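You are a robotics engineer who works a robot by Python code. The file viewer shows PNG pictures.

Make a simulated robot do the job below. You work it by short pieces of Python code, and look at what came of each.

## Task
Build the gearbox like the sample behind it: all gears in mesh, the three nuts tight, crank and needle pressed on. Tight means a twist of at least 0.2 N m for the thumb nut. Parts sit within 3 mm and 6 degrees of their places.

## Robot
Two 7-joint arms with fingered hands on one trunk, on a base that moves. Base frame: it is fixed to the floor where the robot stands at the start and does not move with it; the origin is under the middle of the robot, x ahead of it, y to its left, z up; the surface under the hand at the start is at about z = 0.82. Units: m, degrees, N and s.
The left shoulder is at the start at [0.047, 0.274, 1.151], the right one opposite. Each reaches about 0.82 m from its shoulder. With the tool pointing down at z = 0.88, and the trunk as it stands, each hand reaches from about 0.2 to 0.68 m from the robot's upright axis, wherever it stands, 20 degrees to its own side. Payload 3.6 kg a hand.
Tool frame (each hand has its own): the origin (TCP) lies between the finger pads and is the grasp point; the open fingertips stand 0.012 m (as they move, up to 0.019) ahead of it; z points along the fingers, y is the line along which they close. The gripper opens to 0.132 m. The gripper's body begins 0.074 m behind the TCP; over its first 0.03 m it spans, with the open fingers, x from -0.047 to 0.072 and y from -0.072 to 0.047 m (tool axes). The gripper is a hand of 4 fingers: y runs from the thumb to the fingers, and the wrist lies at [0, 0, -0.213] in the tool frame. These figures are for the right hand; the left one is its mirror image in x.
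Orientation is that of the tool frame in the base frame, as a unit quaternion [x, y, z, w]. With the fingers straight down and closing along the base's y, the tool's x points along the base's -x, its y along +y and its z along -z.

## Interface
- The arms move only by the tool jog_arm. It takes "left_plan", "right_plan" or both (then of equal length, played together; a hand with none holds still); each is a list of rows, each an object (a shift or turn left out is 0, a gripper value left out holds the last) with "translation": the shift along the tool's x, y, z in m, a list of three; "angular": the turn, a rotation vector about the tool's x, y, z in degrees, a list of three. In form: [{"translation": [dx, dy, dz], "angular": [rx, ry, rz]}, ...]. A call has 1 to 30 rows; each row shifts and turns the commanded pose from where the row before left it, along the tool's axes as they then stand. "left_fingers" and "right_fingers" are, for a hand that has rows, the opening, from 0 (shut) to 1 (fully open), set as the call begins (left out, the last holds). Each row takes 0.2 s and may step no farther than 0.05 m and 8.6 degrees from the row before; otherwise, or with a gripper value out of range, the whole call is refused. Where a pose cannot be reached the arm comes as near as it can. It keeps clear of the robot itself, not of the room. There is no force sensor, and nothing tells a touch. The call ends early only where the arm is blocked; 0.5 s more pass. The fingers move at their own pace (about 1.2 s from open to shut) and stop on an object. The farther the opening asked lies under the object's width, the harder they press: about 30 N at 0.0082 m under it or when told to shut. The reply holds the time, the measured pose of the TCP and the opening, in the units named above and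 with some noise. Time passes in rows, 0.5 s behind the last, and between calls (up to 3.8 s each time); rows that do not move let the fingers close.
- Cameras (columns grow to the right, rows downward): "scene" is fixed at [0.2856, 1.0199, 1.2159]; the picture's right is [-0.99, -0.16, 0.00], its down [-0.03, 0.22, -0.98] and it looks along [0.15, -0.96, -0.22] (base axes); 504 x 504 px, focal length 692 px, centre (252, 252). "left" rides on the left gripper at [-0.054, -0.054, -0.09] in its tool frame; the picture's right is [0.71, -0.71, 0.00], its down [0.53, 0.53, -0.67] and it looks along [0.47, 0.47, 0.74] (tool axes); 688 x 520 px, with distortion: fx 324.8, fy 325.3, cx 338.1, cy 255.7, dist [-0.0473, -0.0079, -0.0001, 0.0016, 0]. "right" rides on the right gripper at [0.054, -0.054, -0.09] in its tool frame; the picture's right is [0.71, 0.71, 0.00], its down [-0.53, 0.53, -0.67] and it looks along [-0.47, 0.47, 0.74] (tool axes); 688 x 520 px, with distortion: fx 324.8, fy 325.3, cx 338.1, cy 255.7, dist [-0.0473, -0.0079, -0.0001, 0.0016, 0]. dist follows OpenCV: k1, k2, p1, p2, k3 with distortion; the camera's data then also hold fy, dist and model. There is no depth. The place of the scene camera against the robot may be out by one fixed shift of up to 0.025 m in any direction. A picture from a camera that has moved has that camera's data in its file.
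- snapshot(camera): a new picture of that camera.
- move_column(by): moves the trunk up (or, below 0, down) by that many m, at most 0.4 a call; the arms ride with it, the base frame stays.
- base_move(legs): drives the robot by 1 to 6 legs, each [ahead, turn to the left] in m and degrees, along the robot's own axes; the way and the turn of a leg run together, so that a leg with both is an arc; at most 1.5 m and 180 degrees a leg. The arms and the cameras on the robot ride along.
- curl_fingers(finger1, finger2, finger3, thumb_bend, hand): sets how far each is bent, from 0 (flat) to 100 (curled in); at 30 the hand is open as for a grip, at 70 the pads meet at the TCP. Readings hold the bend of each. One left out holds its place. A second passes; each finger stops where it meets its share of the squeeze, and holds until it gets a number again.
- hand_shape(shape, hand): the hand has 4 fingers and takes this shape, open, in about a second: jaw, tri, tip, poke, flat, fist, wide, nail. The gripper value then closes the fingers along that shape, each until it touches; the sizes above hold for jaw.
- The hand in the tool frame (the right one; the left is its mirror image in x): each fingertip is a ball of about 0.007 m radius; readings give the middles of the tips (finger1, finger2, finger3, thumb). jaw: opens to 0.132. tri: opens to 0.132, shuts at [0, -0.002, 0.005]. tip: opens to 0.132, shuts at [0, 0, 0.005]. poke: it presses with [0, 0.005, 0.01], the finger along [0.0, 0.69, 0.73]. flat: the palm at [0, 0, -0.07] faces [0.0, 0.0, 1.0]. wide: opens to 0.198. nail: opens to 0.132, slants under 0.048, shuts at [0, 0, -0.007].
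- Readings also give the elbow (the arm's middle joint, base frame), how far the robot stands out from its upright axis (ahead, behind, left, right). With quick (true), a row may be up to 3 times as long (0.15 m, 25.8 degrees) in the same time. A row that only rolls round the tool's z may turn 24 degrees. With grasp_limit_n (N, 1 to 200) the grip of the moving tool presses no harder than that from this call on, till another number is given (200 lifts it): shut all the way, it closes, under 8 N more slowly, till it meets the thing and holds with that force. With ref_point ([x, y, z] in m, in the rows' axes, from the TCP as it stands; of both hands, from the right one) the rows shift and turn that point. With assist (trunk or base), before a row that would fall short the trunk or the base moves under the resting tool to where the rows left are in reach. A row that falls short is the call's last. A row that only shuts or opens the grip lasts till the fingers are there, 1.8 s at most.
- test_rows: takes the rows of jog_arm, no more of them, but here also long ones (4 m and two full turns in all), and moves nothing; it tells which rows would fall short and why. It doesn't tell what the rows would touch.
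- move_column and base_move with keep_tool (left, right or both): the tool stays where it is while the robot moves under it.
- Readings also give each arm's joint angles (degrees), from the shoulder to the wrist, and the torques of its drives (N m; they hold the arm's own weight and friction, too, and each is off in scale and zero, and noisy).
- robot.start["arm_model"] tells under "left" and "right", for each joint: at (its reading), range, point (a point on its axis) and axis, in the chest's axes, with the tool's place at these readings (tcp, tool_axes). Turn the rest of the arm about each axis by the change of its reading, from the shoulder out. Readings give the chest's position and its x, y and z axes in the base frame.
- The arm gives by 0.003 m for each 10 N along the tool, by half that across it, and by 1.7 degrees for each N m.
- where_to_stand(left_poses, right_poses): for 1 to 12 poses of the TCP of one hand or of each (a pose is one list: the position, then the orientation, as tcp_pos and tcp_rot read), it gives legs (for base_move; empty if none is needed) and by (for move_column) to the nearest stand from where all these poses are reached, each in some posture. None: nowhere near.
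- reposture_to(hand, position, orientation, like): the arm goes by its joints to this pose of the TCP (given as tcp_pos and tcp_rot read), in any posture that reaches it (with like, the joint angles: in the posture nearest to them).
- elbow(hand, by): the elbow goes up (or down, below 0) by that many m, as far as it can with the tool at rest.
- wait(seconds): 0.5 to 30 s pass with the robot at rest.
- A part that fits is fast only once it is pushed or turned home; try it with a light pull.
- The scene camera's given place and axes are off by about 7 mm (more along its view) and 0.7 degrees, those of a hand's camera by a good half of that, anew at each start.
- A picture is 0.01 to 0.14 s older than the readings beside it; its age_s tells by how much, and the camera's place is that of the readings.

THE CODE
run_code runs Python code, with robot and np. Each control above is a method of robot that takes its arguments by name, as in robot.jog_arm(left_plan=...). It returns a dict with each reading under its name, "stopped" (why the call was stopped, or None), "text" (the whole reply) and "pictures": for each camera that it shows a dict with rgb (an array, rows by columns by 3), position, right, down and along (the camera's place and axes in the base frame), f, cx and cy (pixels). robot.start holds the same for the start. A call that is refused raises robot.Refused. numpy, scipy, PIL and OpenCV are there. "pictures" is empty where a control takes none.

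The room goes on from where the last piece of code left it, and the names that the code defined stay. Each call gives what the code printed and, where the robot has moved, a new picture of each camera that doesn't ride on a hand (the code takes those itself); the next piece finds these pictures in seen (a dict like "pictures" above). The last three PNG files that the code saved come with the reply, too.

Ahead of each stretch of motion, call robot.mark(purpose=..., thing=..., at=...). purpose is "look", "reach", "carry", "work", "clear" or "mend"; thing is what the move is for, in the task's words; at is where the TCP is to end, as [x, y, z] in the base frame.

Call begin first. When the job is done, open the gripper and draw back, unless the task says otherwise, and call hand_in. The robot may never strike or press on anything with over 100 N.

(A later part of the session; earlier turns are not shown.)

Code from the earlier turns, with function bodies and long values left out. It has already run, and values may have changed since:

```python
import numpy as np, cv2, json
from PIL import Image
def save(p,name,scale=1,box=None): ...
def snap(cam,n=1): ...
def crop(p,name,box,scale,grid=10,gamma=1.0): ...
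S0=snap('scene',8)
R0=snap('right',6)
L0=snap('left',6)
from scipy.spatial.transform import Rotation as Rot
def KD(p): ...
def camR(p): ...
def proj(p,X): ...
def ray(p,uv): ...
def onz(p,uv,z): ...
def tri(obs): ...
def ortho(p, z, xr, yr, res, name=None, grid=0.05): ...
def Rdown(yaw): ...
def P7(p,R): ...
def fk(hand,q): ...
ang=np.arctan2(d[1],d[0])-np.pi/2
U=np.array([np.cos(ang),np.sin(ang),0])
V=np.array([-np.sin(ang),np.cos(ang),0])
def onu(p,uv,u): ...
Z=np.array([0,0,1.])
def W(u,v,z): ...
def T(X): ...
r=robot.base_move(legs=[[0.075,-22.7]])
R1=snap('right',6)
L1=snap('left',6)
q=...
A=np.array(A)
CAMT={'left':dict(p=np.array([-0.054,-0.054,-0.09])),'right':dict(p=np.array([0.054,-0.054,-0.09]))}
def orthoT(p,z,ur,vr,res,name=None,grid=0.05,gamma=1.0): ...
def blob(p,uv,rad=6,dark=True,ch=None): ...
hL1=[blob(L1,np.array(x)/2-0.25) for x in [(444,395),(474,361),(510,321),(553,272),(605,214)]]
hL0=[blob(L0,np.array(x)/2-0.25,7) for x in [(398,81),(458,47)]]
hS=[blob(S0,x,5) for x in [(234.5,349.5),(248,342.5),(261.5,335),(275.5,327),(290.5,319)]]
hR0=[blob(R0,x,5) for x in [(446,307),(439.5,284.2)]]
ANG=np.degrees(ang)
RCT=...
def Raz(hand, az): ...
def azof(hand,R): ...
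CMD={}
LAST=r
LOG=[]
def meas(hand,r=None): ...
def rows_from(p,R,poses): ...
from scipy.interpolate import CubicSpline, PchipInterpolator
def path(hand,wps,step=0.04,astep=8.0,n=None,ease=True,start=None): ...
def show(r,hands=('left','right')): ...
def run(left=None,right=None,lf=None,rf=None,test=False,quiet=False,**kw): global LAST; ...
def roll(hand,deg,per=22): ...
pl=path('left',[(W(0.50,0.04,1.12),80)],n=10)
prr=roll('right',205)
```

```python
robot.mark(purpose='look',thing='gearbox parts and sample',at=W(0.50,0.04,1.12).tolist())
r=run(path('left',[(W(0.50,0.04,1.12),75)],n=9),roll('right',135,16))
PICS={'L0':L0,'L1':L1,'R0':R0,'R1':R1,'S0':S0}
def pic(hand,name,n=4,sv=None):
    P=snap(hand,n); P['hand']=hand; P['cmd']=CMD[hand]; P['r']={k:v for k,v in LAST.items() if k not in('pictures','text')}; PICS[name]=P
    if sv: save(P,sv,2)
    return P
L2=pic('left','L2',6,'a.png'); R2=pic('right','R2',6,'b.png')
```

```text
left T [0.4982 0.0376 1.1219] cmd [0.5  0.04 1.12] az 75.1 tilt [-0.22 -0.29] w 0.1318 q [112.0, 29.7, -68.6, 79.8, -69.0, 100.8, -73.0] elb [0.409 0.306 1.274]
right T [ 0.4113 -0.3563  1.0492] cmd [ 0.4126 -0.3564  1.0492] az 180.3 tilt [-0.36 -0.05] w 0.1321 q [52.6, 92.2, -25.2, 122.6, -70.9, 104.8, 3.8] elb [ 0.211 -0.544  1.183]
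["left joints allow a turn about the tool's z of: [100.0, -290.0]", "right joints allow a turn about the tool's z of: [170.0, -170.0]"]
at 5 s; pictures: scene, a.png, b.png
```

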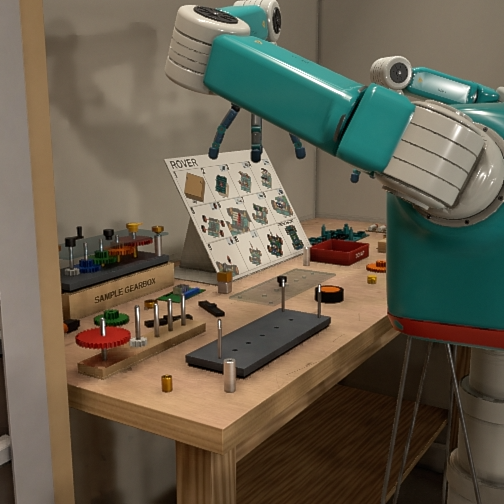

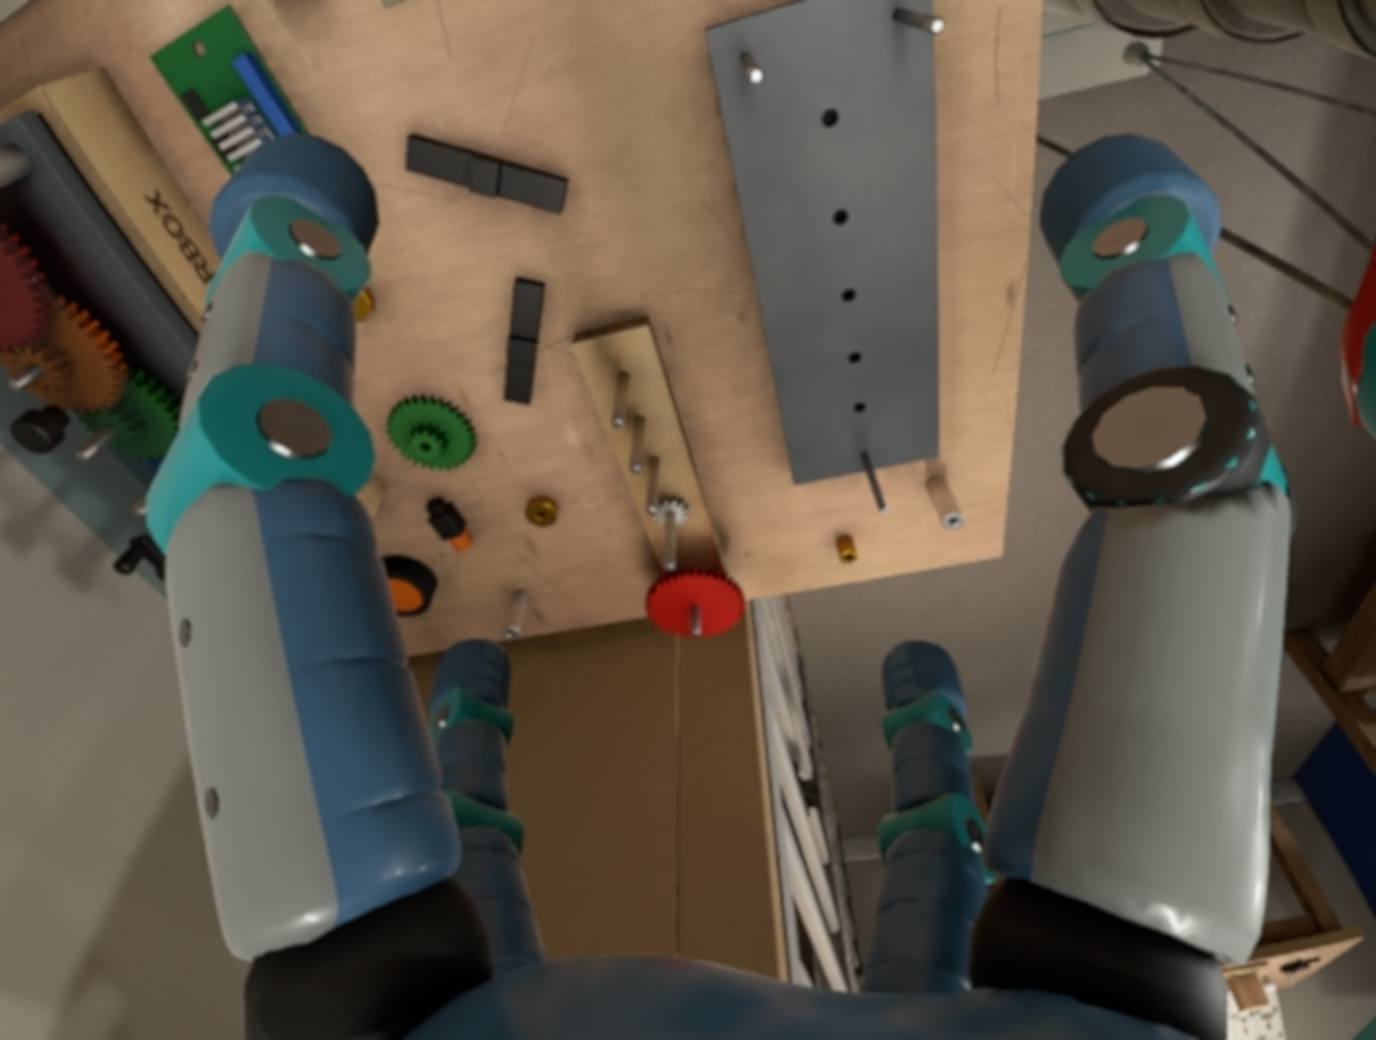

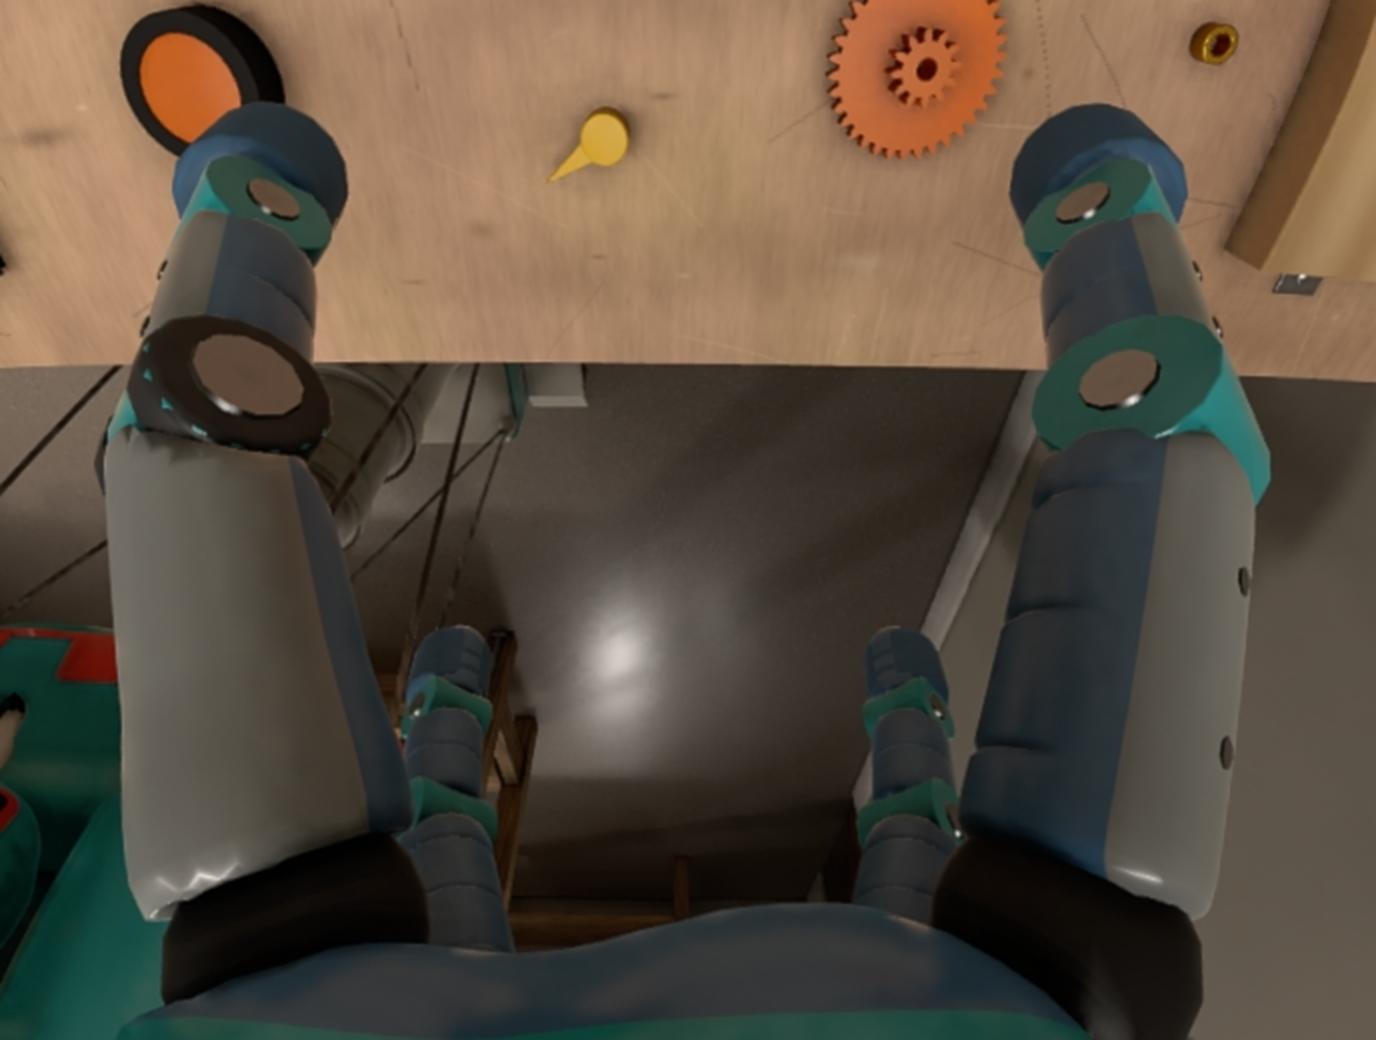

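```python
robot.mark(purpose='look',thing='blue gear, crank and third nut',at=W(0.4126,-0.3564,1.0492).tolist())
r=run(path('left',[(W(0.56,0.13,1.05),150)],n=11),path('right',[(CMD['right'][0],275)],n=13))
L3=pic('left','L3',6,'a.png'); R3=pic('right','R3',6,'b.png')
```

```text
left T [0.5587 0.1293 1.0499] cmd [0.56 0.13 1.05] az 149.8 tilt [0. 0.] w 0.1318 q [106.3, 41.2, -80.2, 83.7, -70.7, 91.3, -11.1] elb [0.407 0.378 1.25 ]
right T [ 0.411  -0.3557  1.0489] cmd [ 0.4126 -0.3564  1.0492] az 274.8 tilt [-0.32  0.05] w 0.1321 q [53.0, 92.7, -25.4, 122.6, -70.5, 104.7, -91.3] elb [ 0.207 -0.545  1.181]
["left joints allow a turn about the tool's z of: [160.0, -220.0]", "right joints allow a turn about the tool's z of: [260.0, -80.0]"]
at 8 s; pictures: scene, a.png, b.png
```

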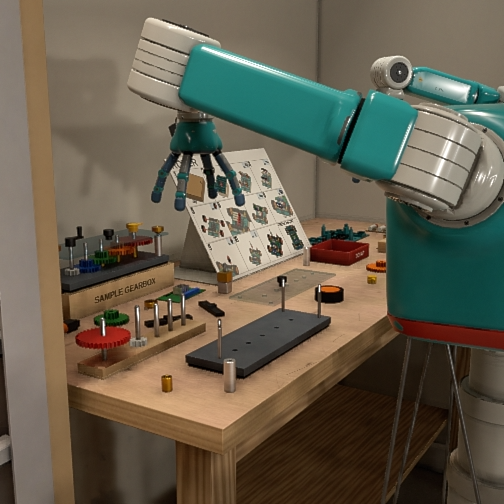

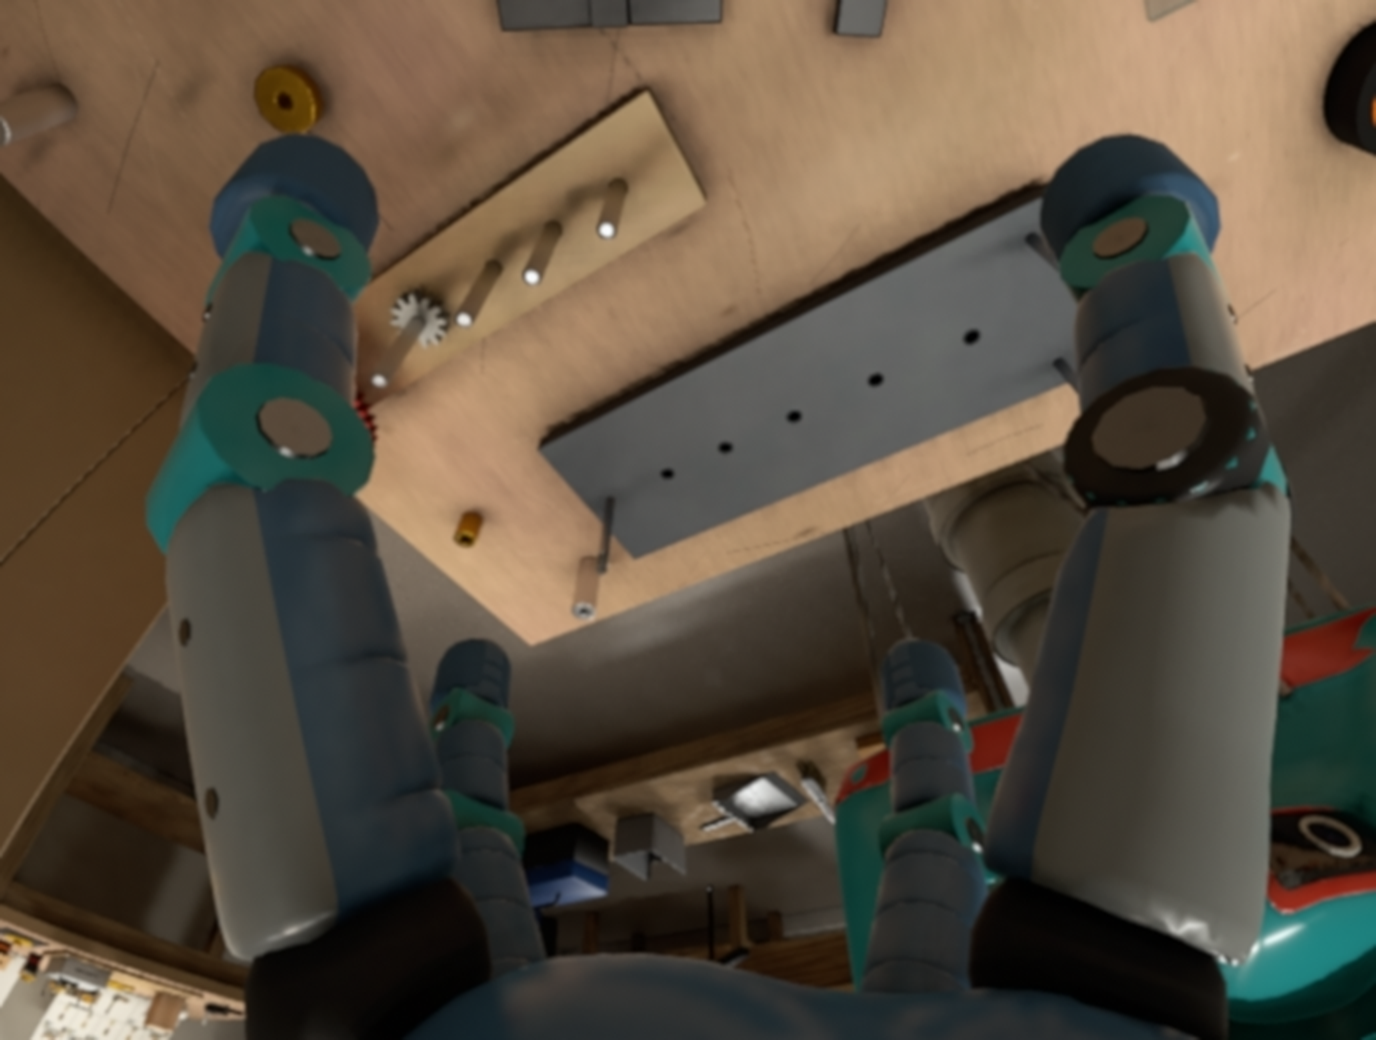

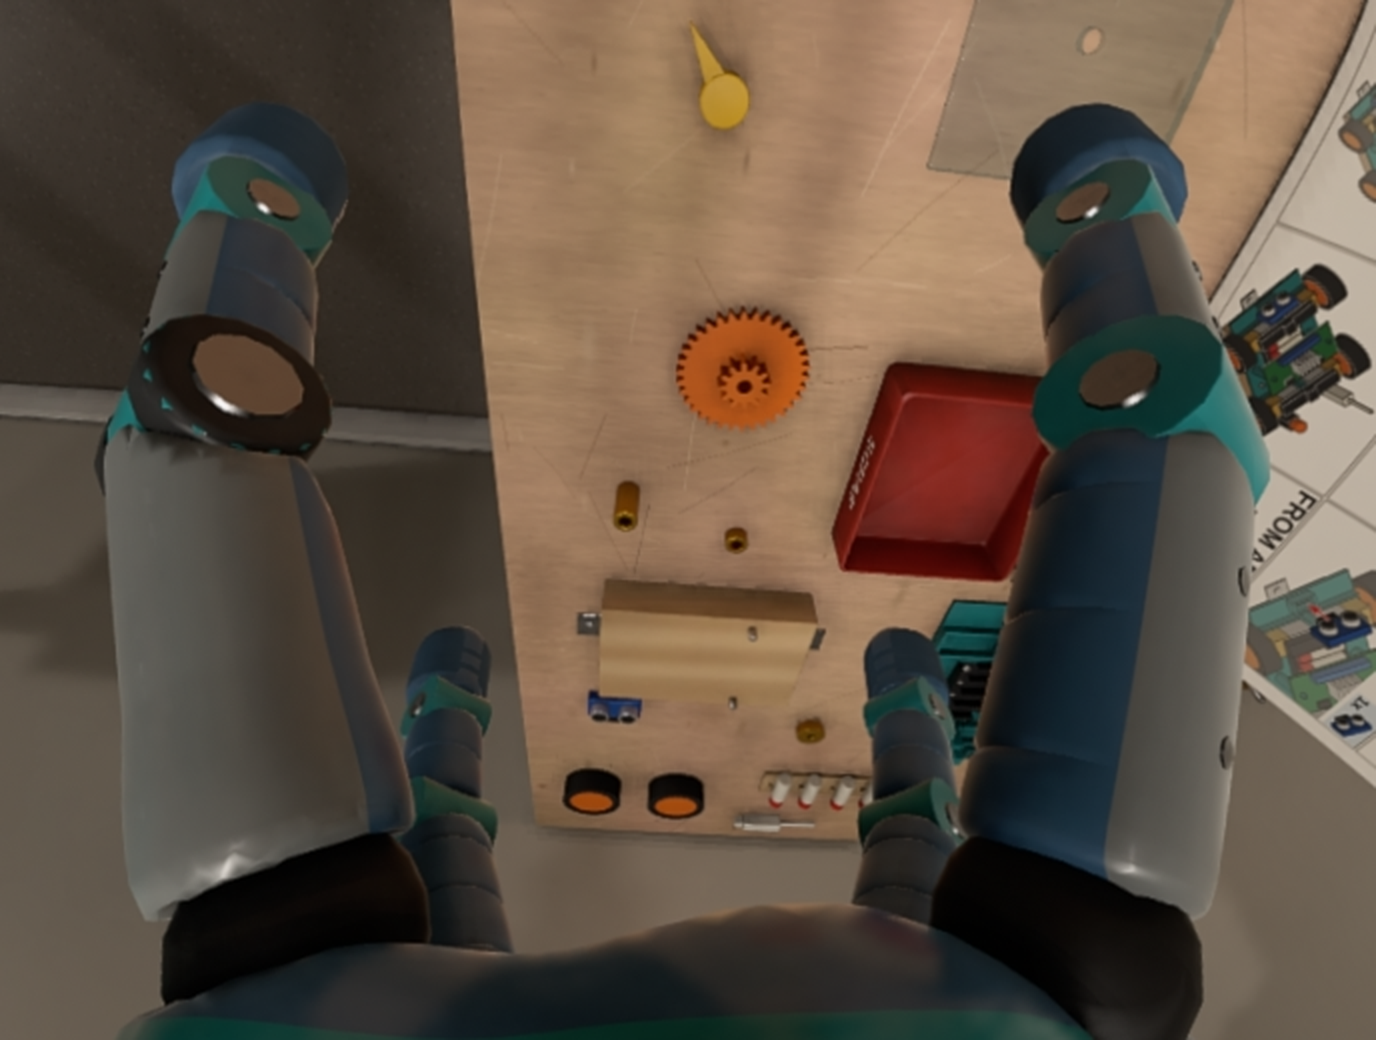

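```python
orthoT(R3,0.843,(0.28,1.0),(-1.1,-0.2),0.0008,'a.png',gamma=0.8)
crop(R1,'b.png',(0,90,120,190),8,gamma=0.7);
crop(S0,'c.png',(270,200,400,275),10,gamma=0.6);
```

```text
at 8 s; pictures: a.png, b.png, c.png
```

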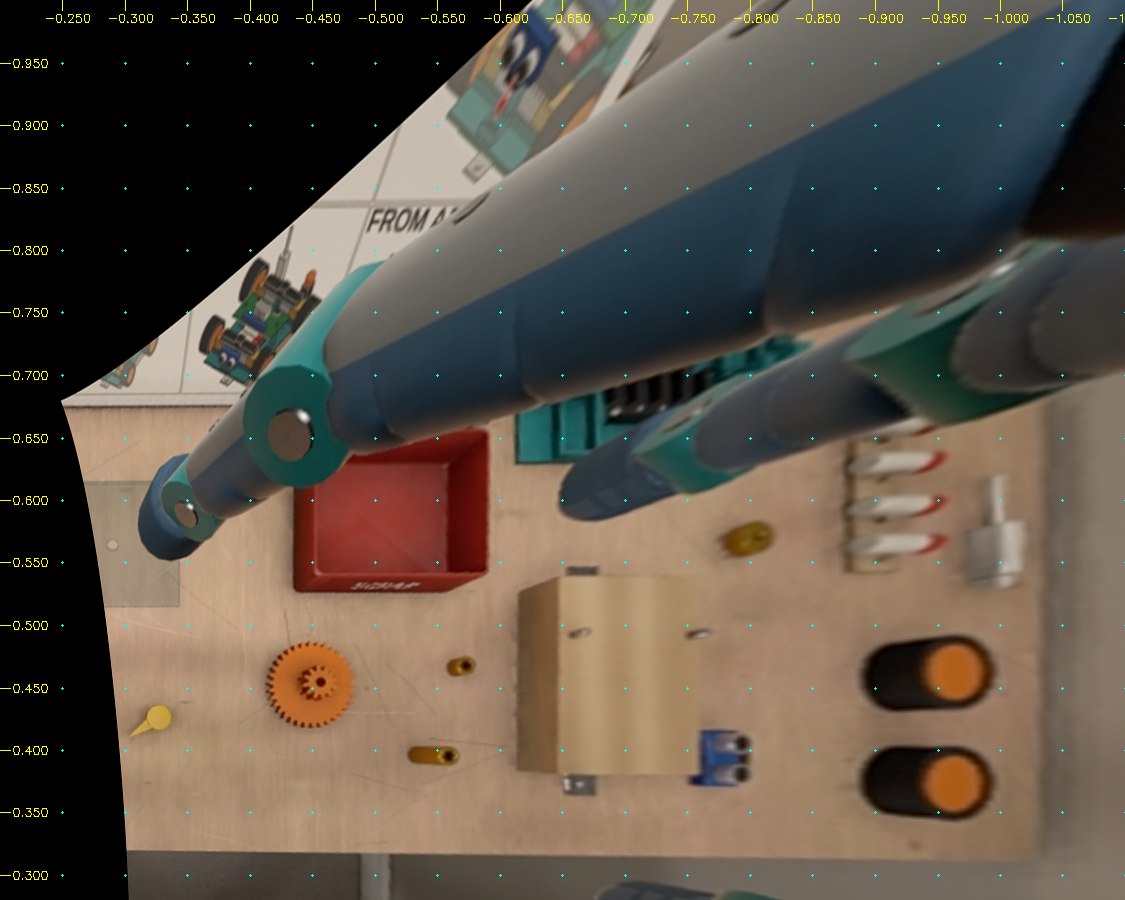

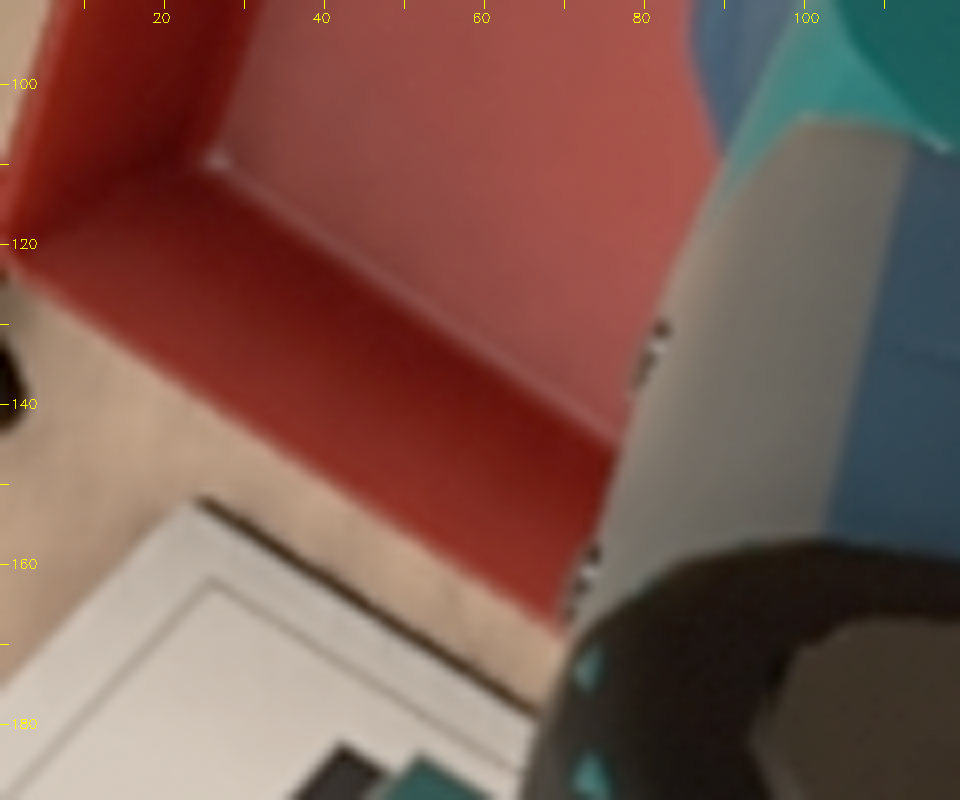

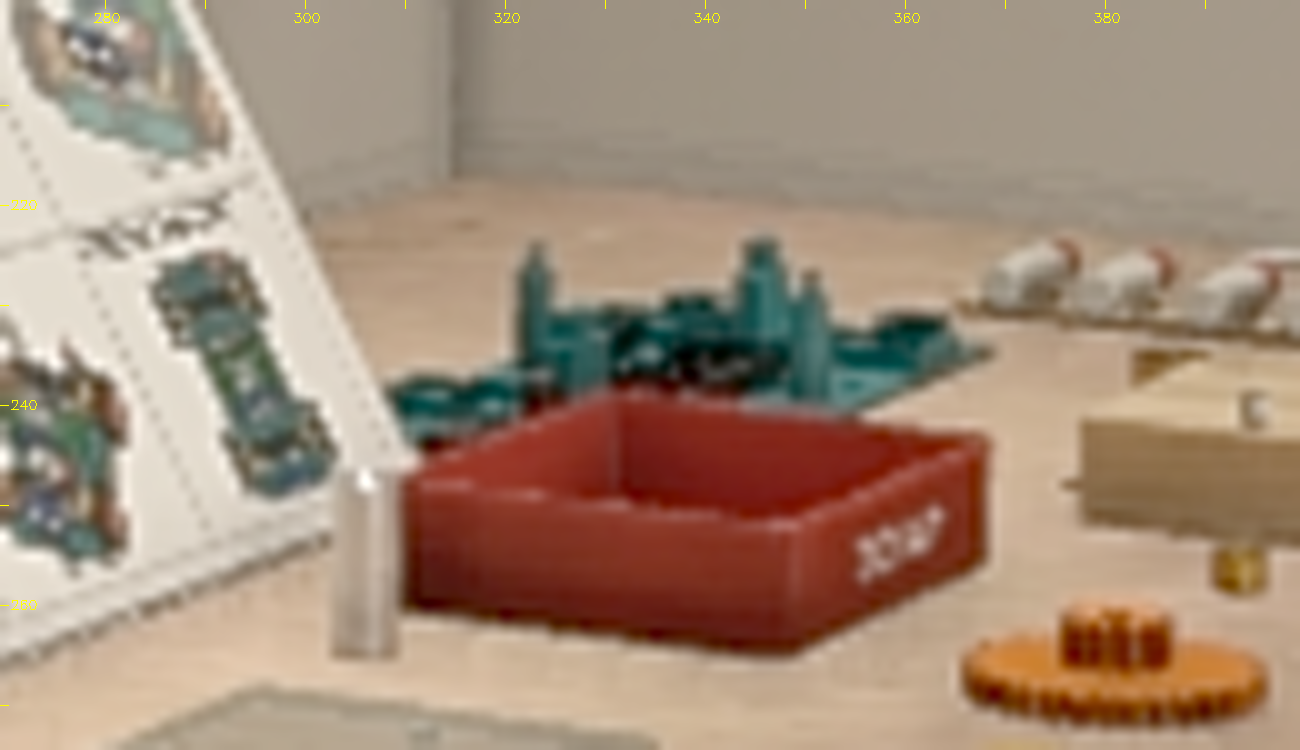

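```python
robot.mark(purpose='look',thing='blue gear and crank',at=W(0.47,-0.56,1.06).tolist())
pl=path('left',[(W(0.555,0.165,0.99),180)],n=8); prr=path('right',[(W(0.47,-0.56,1.06),325)],n=8)
run(pl,prr,test=True)
r=run(pl,prr,lf=0.45)
L4=pic('left','L4',6,'a.png'); R4=pic('right','R4',6,'b.png')
print(r['left_fingertips'],r['left_bend'])
```

```text
right hand would fall short: row 7, 8 (row 7: joint 6, 7 at its end (1 is at the shoulder); short by 0.014 m and 3.0 degrees; another posture of the arm reaches the last pose; with assist the robot looks for a place from which the rows are in reach)
left fingertips at the last pose, as now bent (base frame): [[0.642, -0.034, 0.986], [0.547, 0.006, 0.986], [0.507, -0.089, 0.986], [0.602, -0.129, 0.986]]
right fingertips at the last pose, as now bent (base frame): [[0.233, -0.627, 1.055], [0.287, -0.713, 1.055], [0.201, -0.767, 1.055], [0.145, -0.681, 1.055]]
left T [0.5528 0.1626 0.9935] cmd [0.555 0.165 0.99 ] az 177.7 tilt [-0.25 -0.03] w 0.0576 q [101.3, 46.0, -85.2, 91.5, -73.9, 83.7, 17.0] elb [0.4   0.409 1.234]
right T [ 0.4619 -0.531   1.0603] cmd [ 0.47 -0.56  1.06] az 318.5 tilt [0.16 0.04] w 0.1321 q [36.7, 88.6, -7.7, 88.9, -88.6, 115.0, -172.5] elb [ 0.201 -0.553  1.152]
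['right hand out of reach, approached as far as the arm can: row 7 (row 7: joint 6, 7 at its end (1 is at the shoulder); short by 0.015 m and 3.0 degrees)', "left joints allow a turn about the tool's z of: [190.0, -160.0]", "right joints allow a turn about the tool's z of: [340.0, 0.0]"]
[[-0.035, -0.0006, 0.0051], [-0.0004, 0.0349, 0.005], [0.0345, 0.0002, 0.0049], [-0.0007, -0.0359, 0.0058]] [53.0, 53.0, 53.0, 52.0]
at 10 s; pictures: scene, a.png, b.png
```

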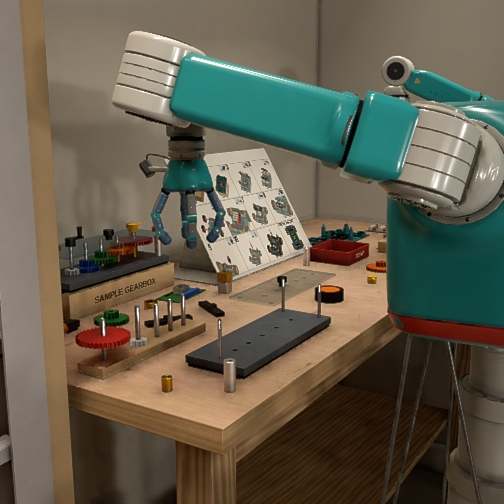

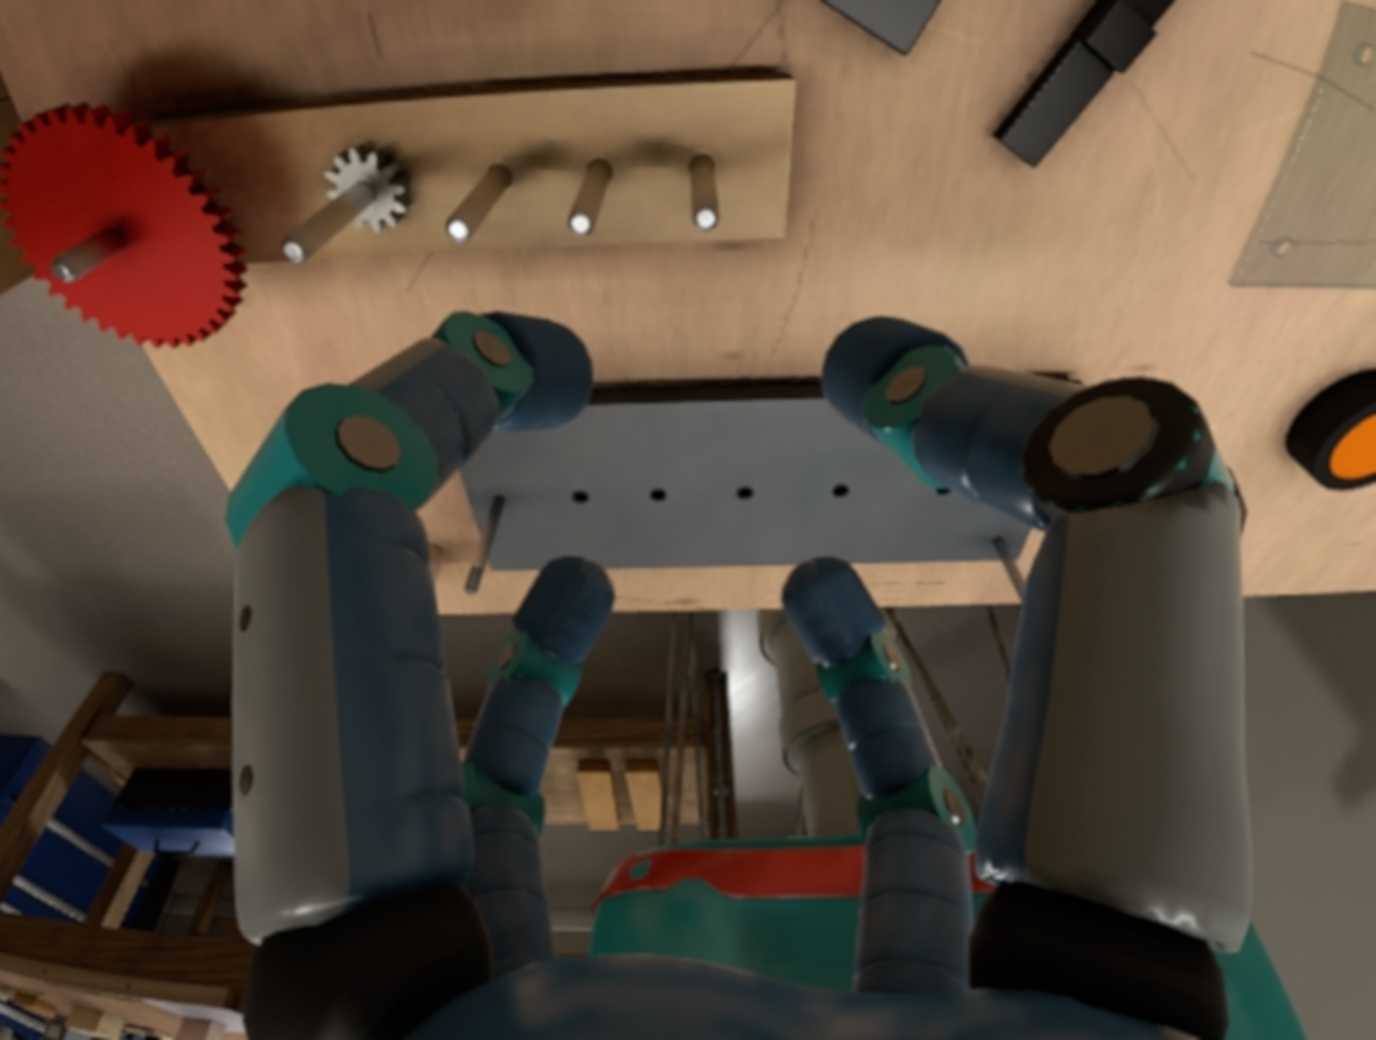

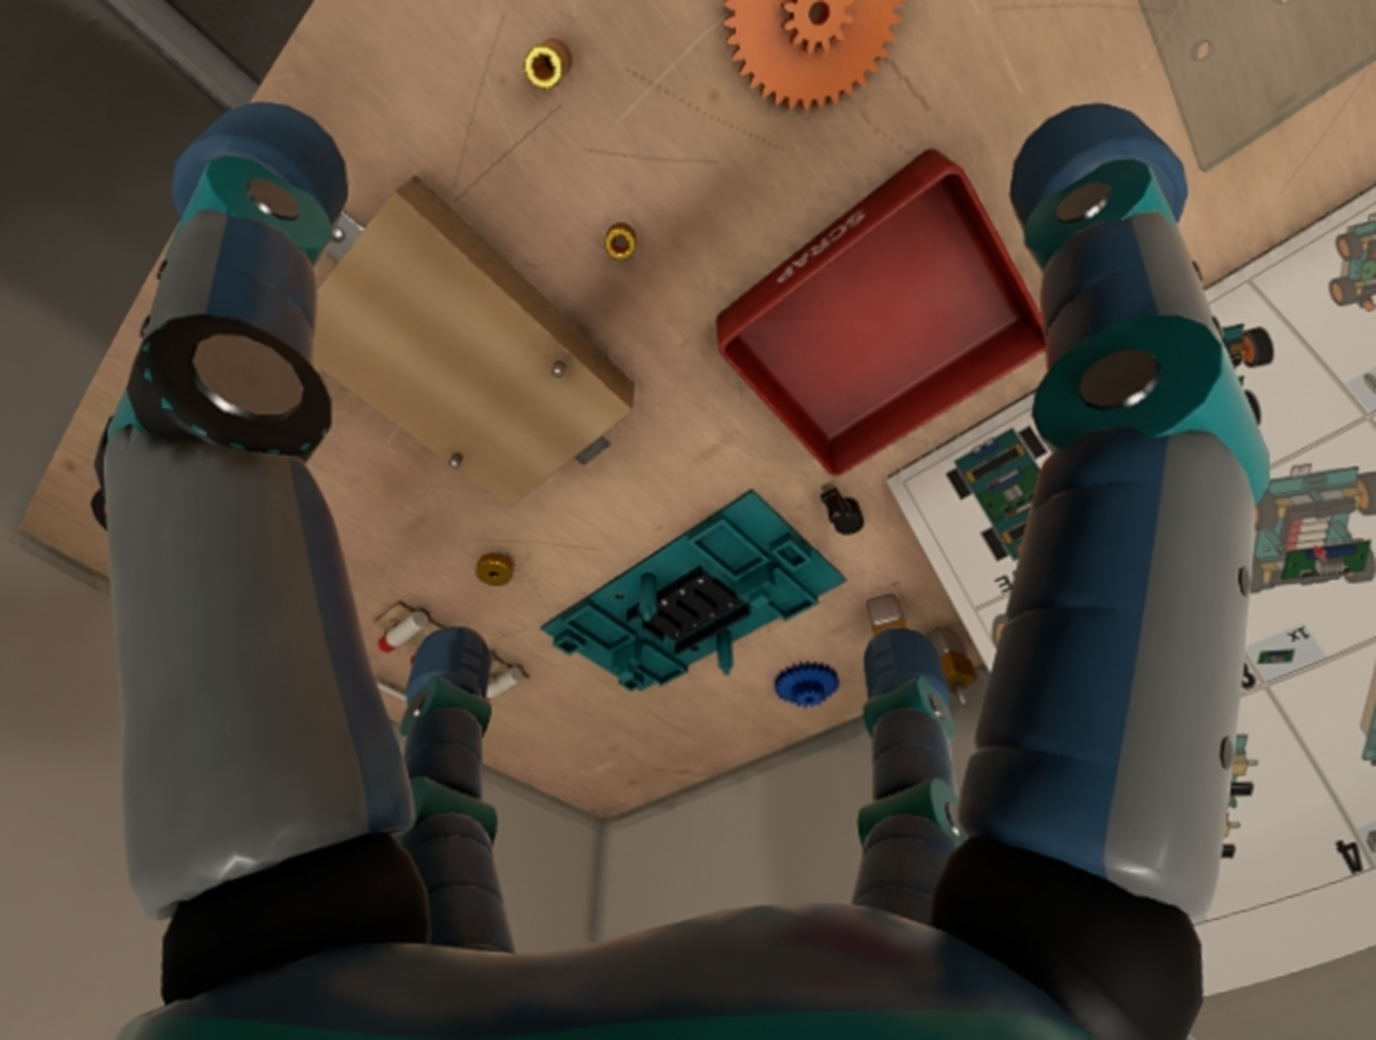

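```python
def cmd_probe(hand):
    t=robot.test_rows(**{hand+'_plan':[{'translation':[0,0,0]}]})
    tips=np.array(t[hand+' fingertips at the last pose, as now bent (base frame)']); ft=np.array(LAST[hand+'_fingertips'])
    Rr,_=Rot.align_vectors(tips-tips.mean(0),ft-ft.mean(0))
    p=tips.mean(0)-Rr.apply(ft.mean(0)); return p,Rr
for h in ('left','right'):
    p,Rr=cmd_probe(h); print(h,T(p),azof(h,Rr),T(Rr.apply([0,0,1.])))
print(T(pl[6][0]),azof('left',pl[6][1]))
def camtcp(P):
    h=P['hand']; Rt=camR(P)@RCT[h].T; return P['position']-Rt@CAMT[h]['p'],Rot.from_matrix(Rt)
for n in ('L0','L1'): PICS[n]['hand']='left'
for n in ('R0','R1'): PICS[n]['hand']='right'
for n,P in PICS.items():
    if n[0]!='S':
        p,Rr=camtcp(P); print(n,T(p),'%.2f'%azof(P['hand'],Rr),np.degrees(T(Rr.apply([0,0,1.]))[:2]).round(2))
orthoT(R4,0.843,(0.35,1.0),(-1.05,-0.35),0.0006,'a.png',gamma=0.8)
crop(R4,'b.png',(370,220,510,370),7,gamma=0.6);
crop(L4,'c.png',(0,30,400,190),3.5,gamma=0.8);
```

```text
left [0.5538 0.1622 0.9952] 178.1357994443768 [ 0.0097 -0.0065 -0.9999]
right [ 0.4615 -0.5317  1.0589] 318.32120351341285 [ 0.0008 -0.0007 -1.    ]
[0.5553 0.1628 0.9939] 178.07142857142858
L0 [0.3448 0.0873 1.1517] 157.72 [0.02 0.03]
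L1 [ 0.423  -0.0214  1.1513] 135.14 [-0.13  0.13]
R0 [ 0.4621 -0.225   1.0498] 67.75 [-0.03  0.04]
R1 [ 0.4137 -0.3554  1.0507] 45.21 [-0.11  0.03]
L2 [0.4981 0.0402 1.1219] 74.93 [-0.02 -0.07]
R2 [ 0.4122 -0.3558  1.0501] 180.34 [-0.39 -0.04]
L3 [0.5588 0.1303 1.0505] 149.47 [-0.03  0.26]
R3 [ 0.4114 -0.3569  1.0519] 274.72 [-0.33  0.  ]
L4 [0.5539 0.1622 0.9933] 177.55 [-0.37  0.09]
R4 [ 0.4613 -0.5313  1.0615] 318.51 [0.07 0.04]
at 10 s; pictures: scene, a.png, b.png, c.png
```

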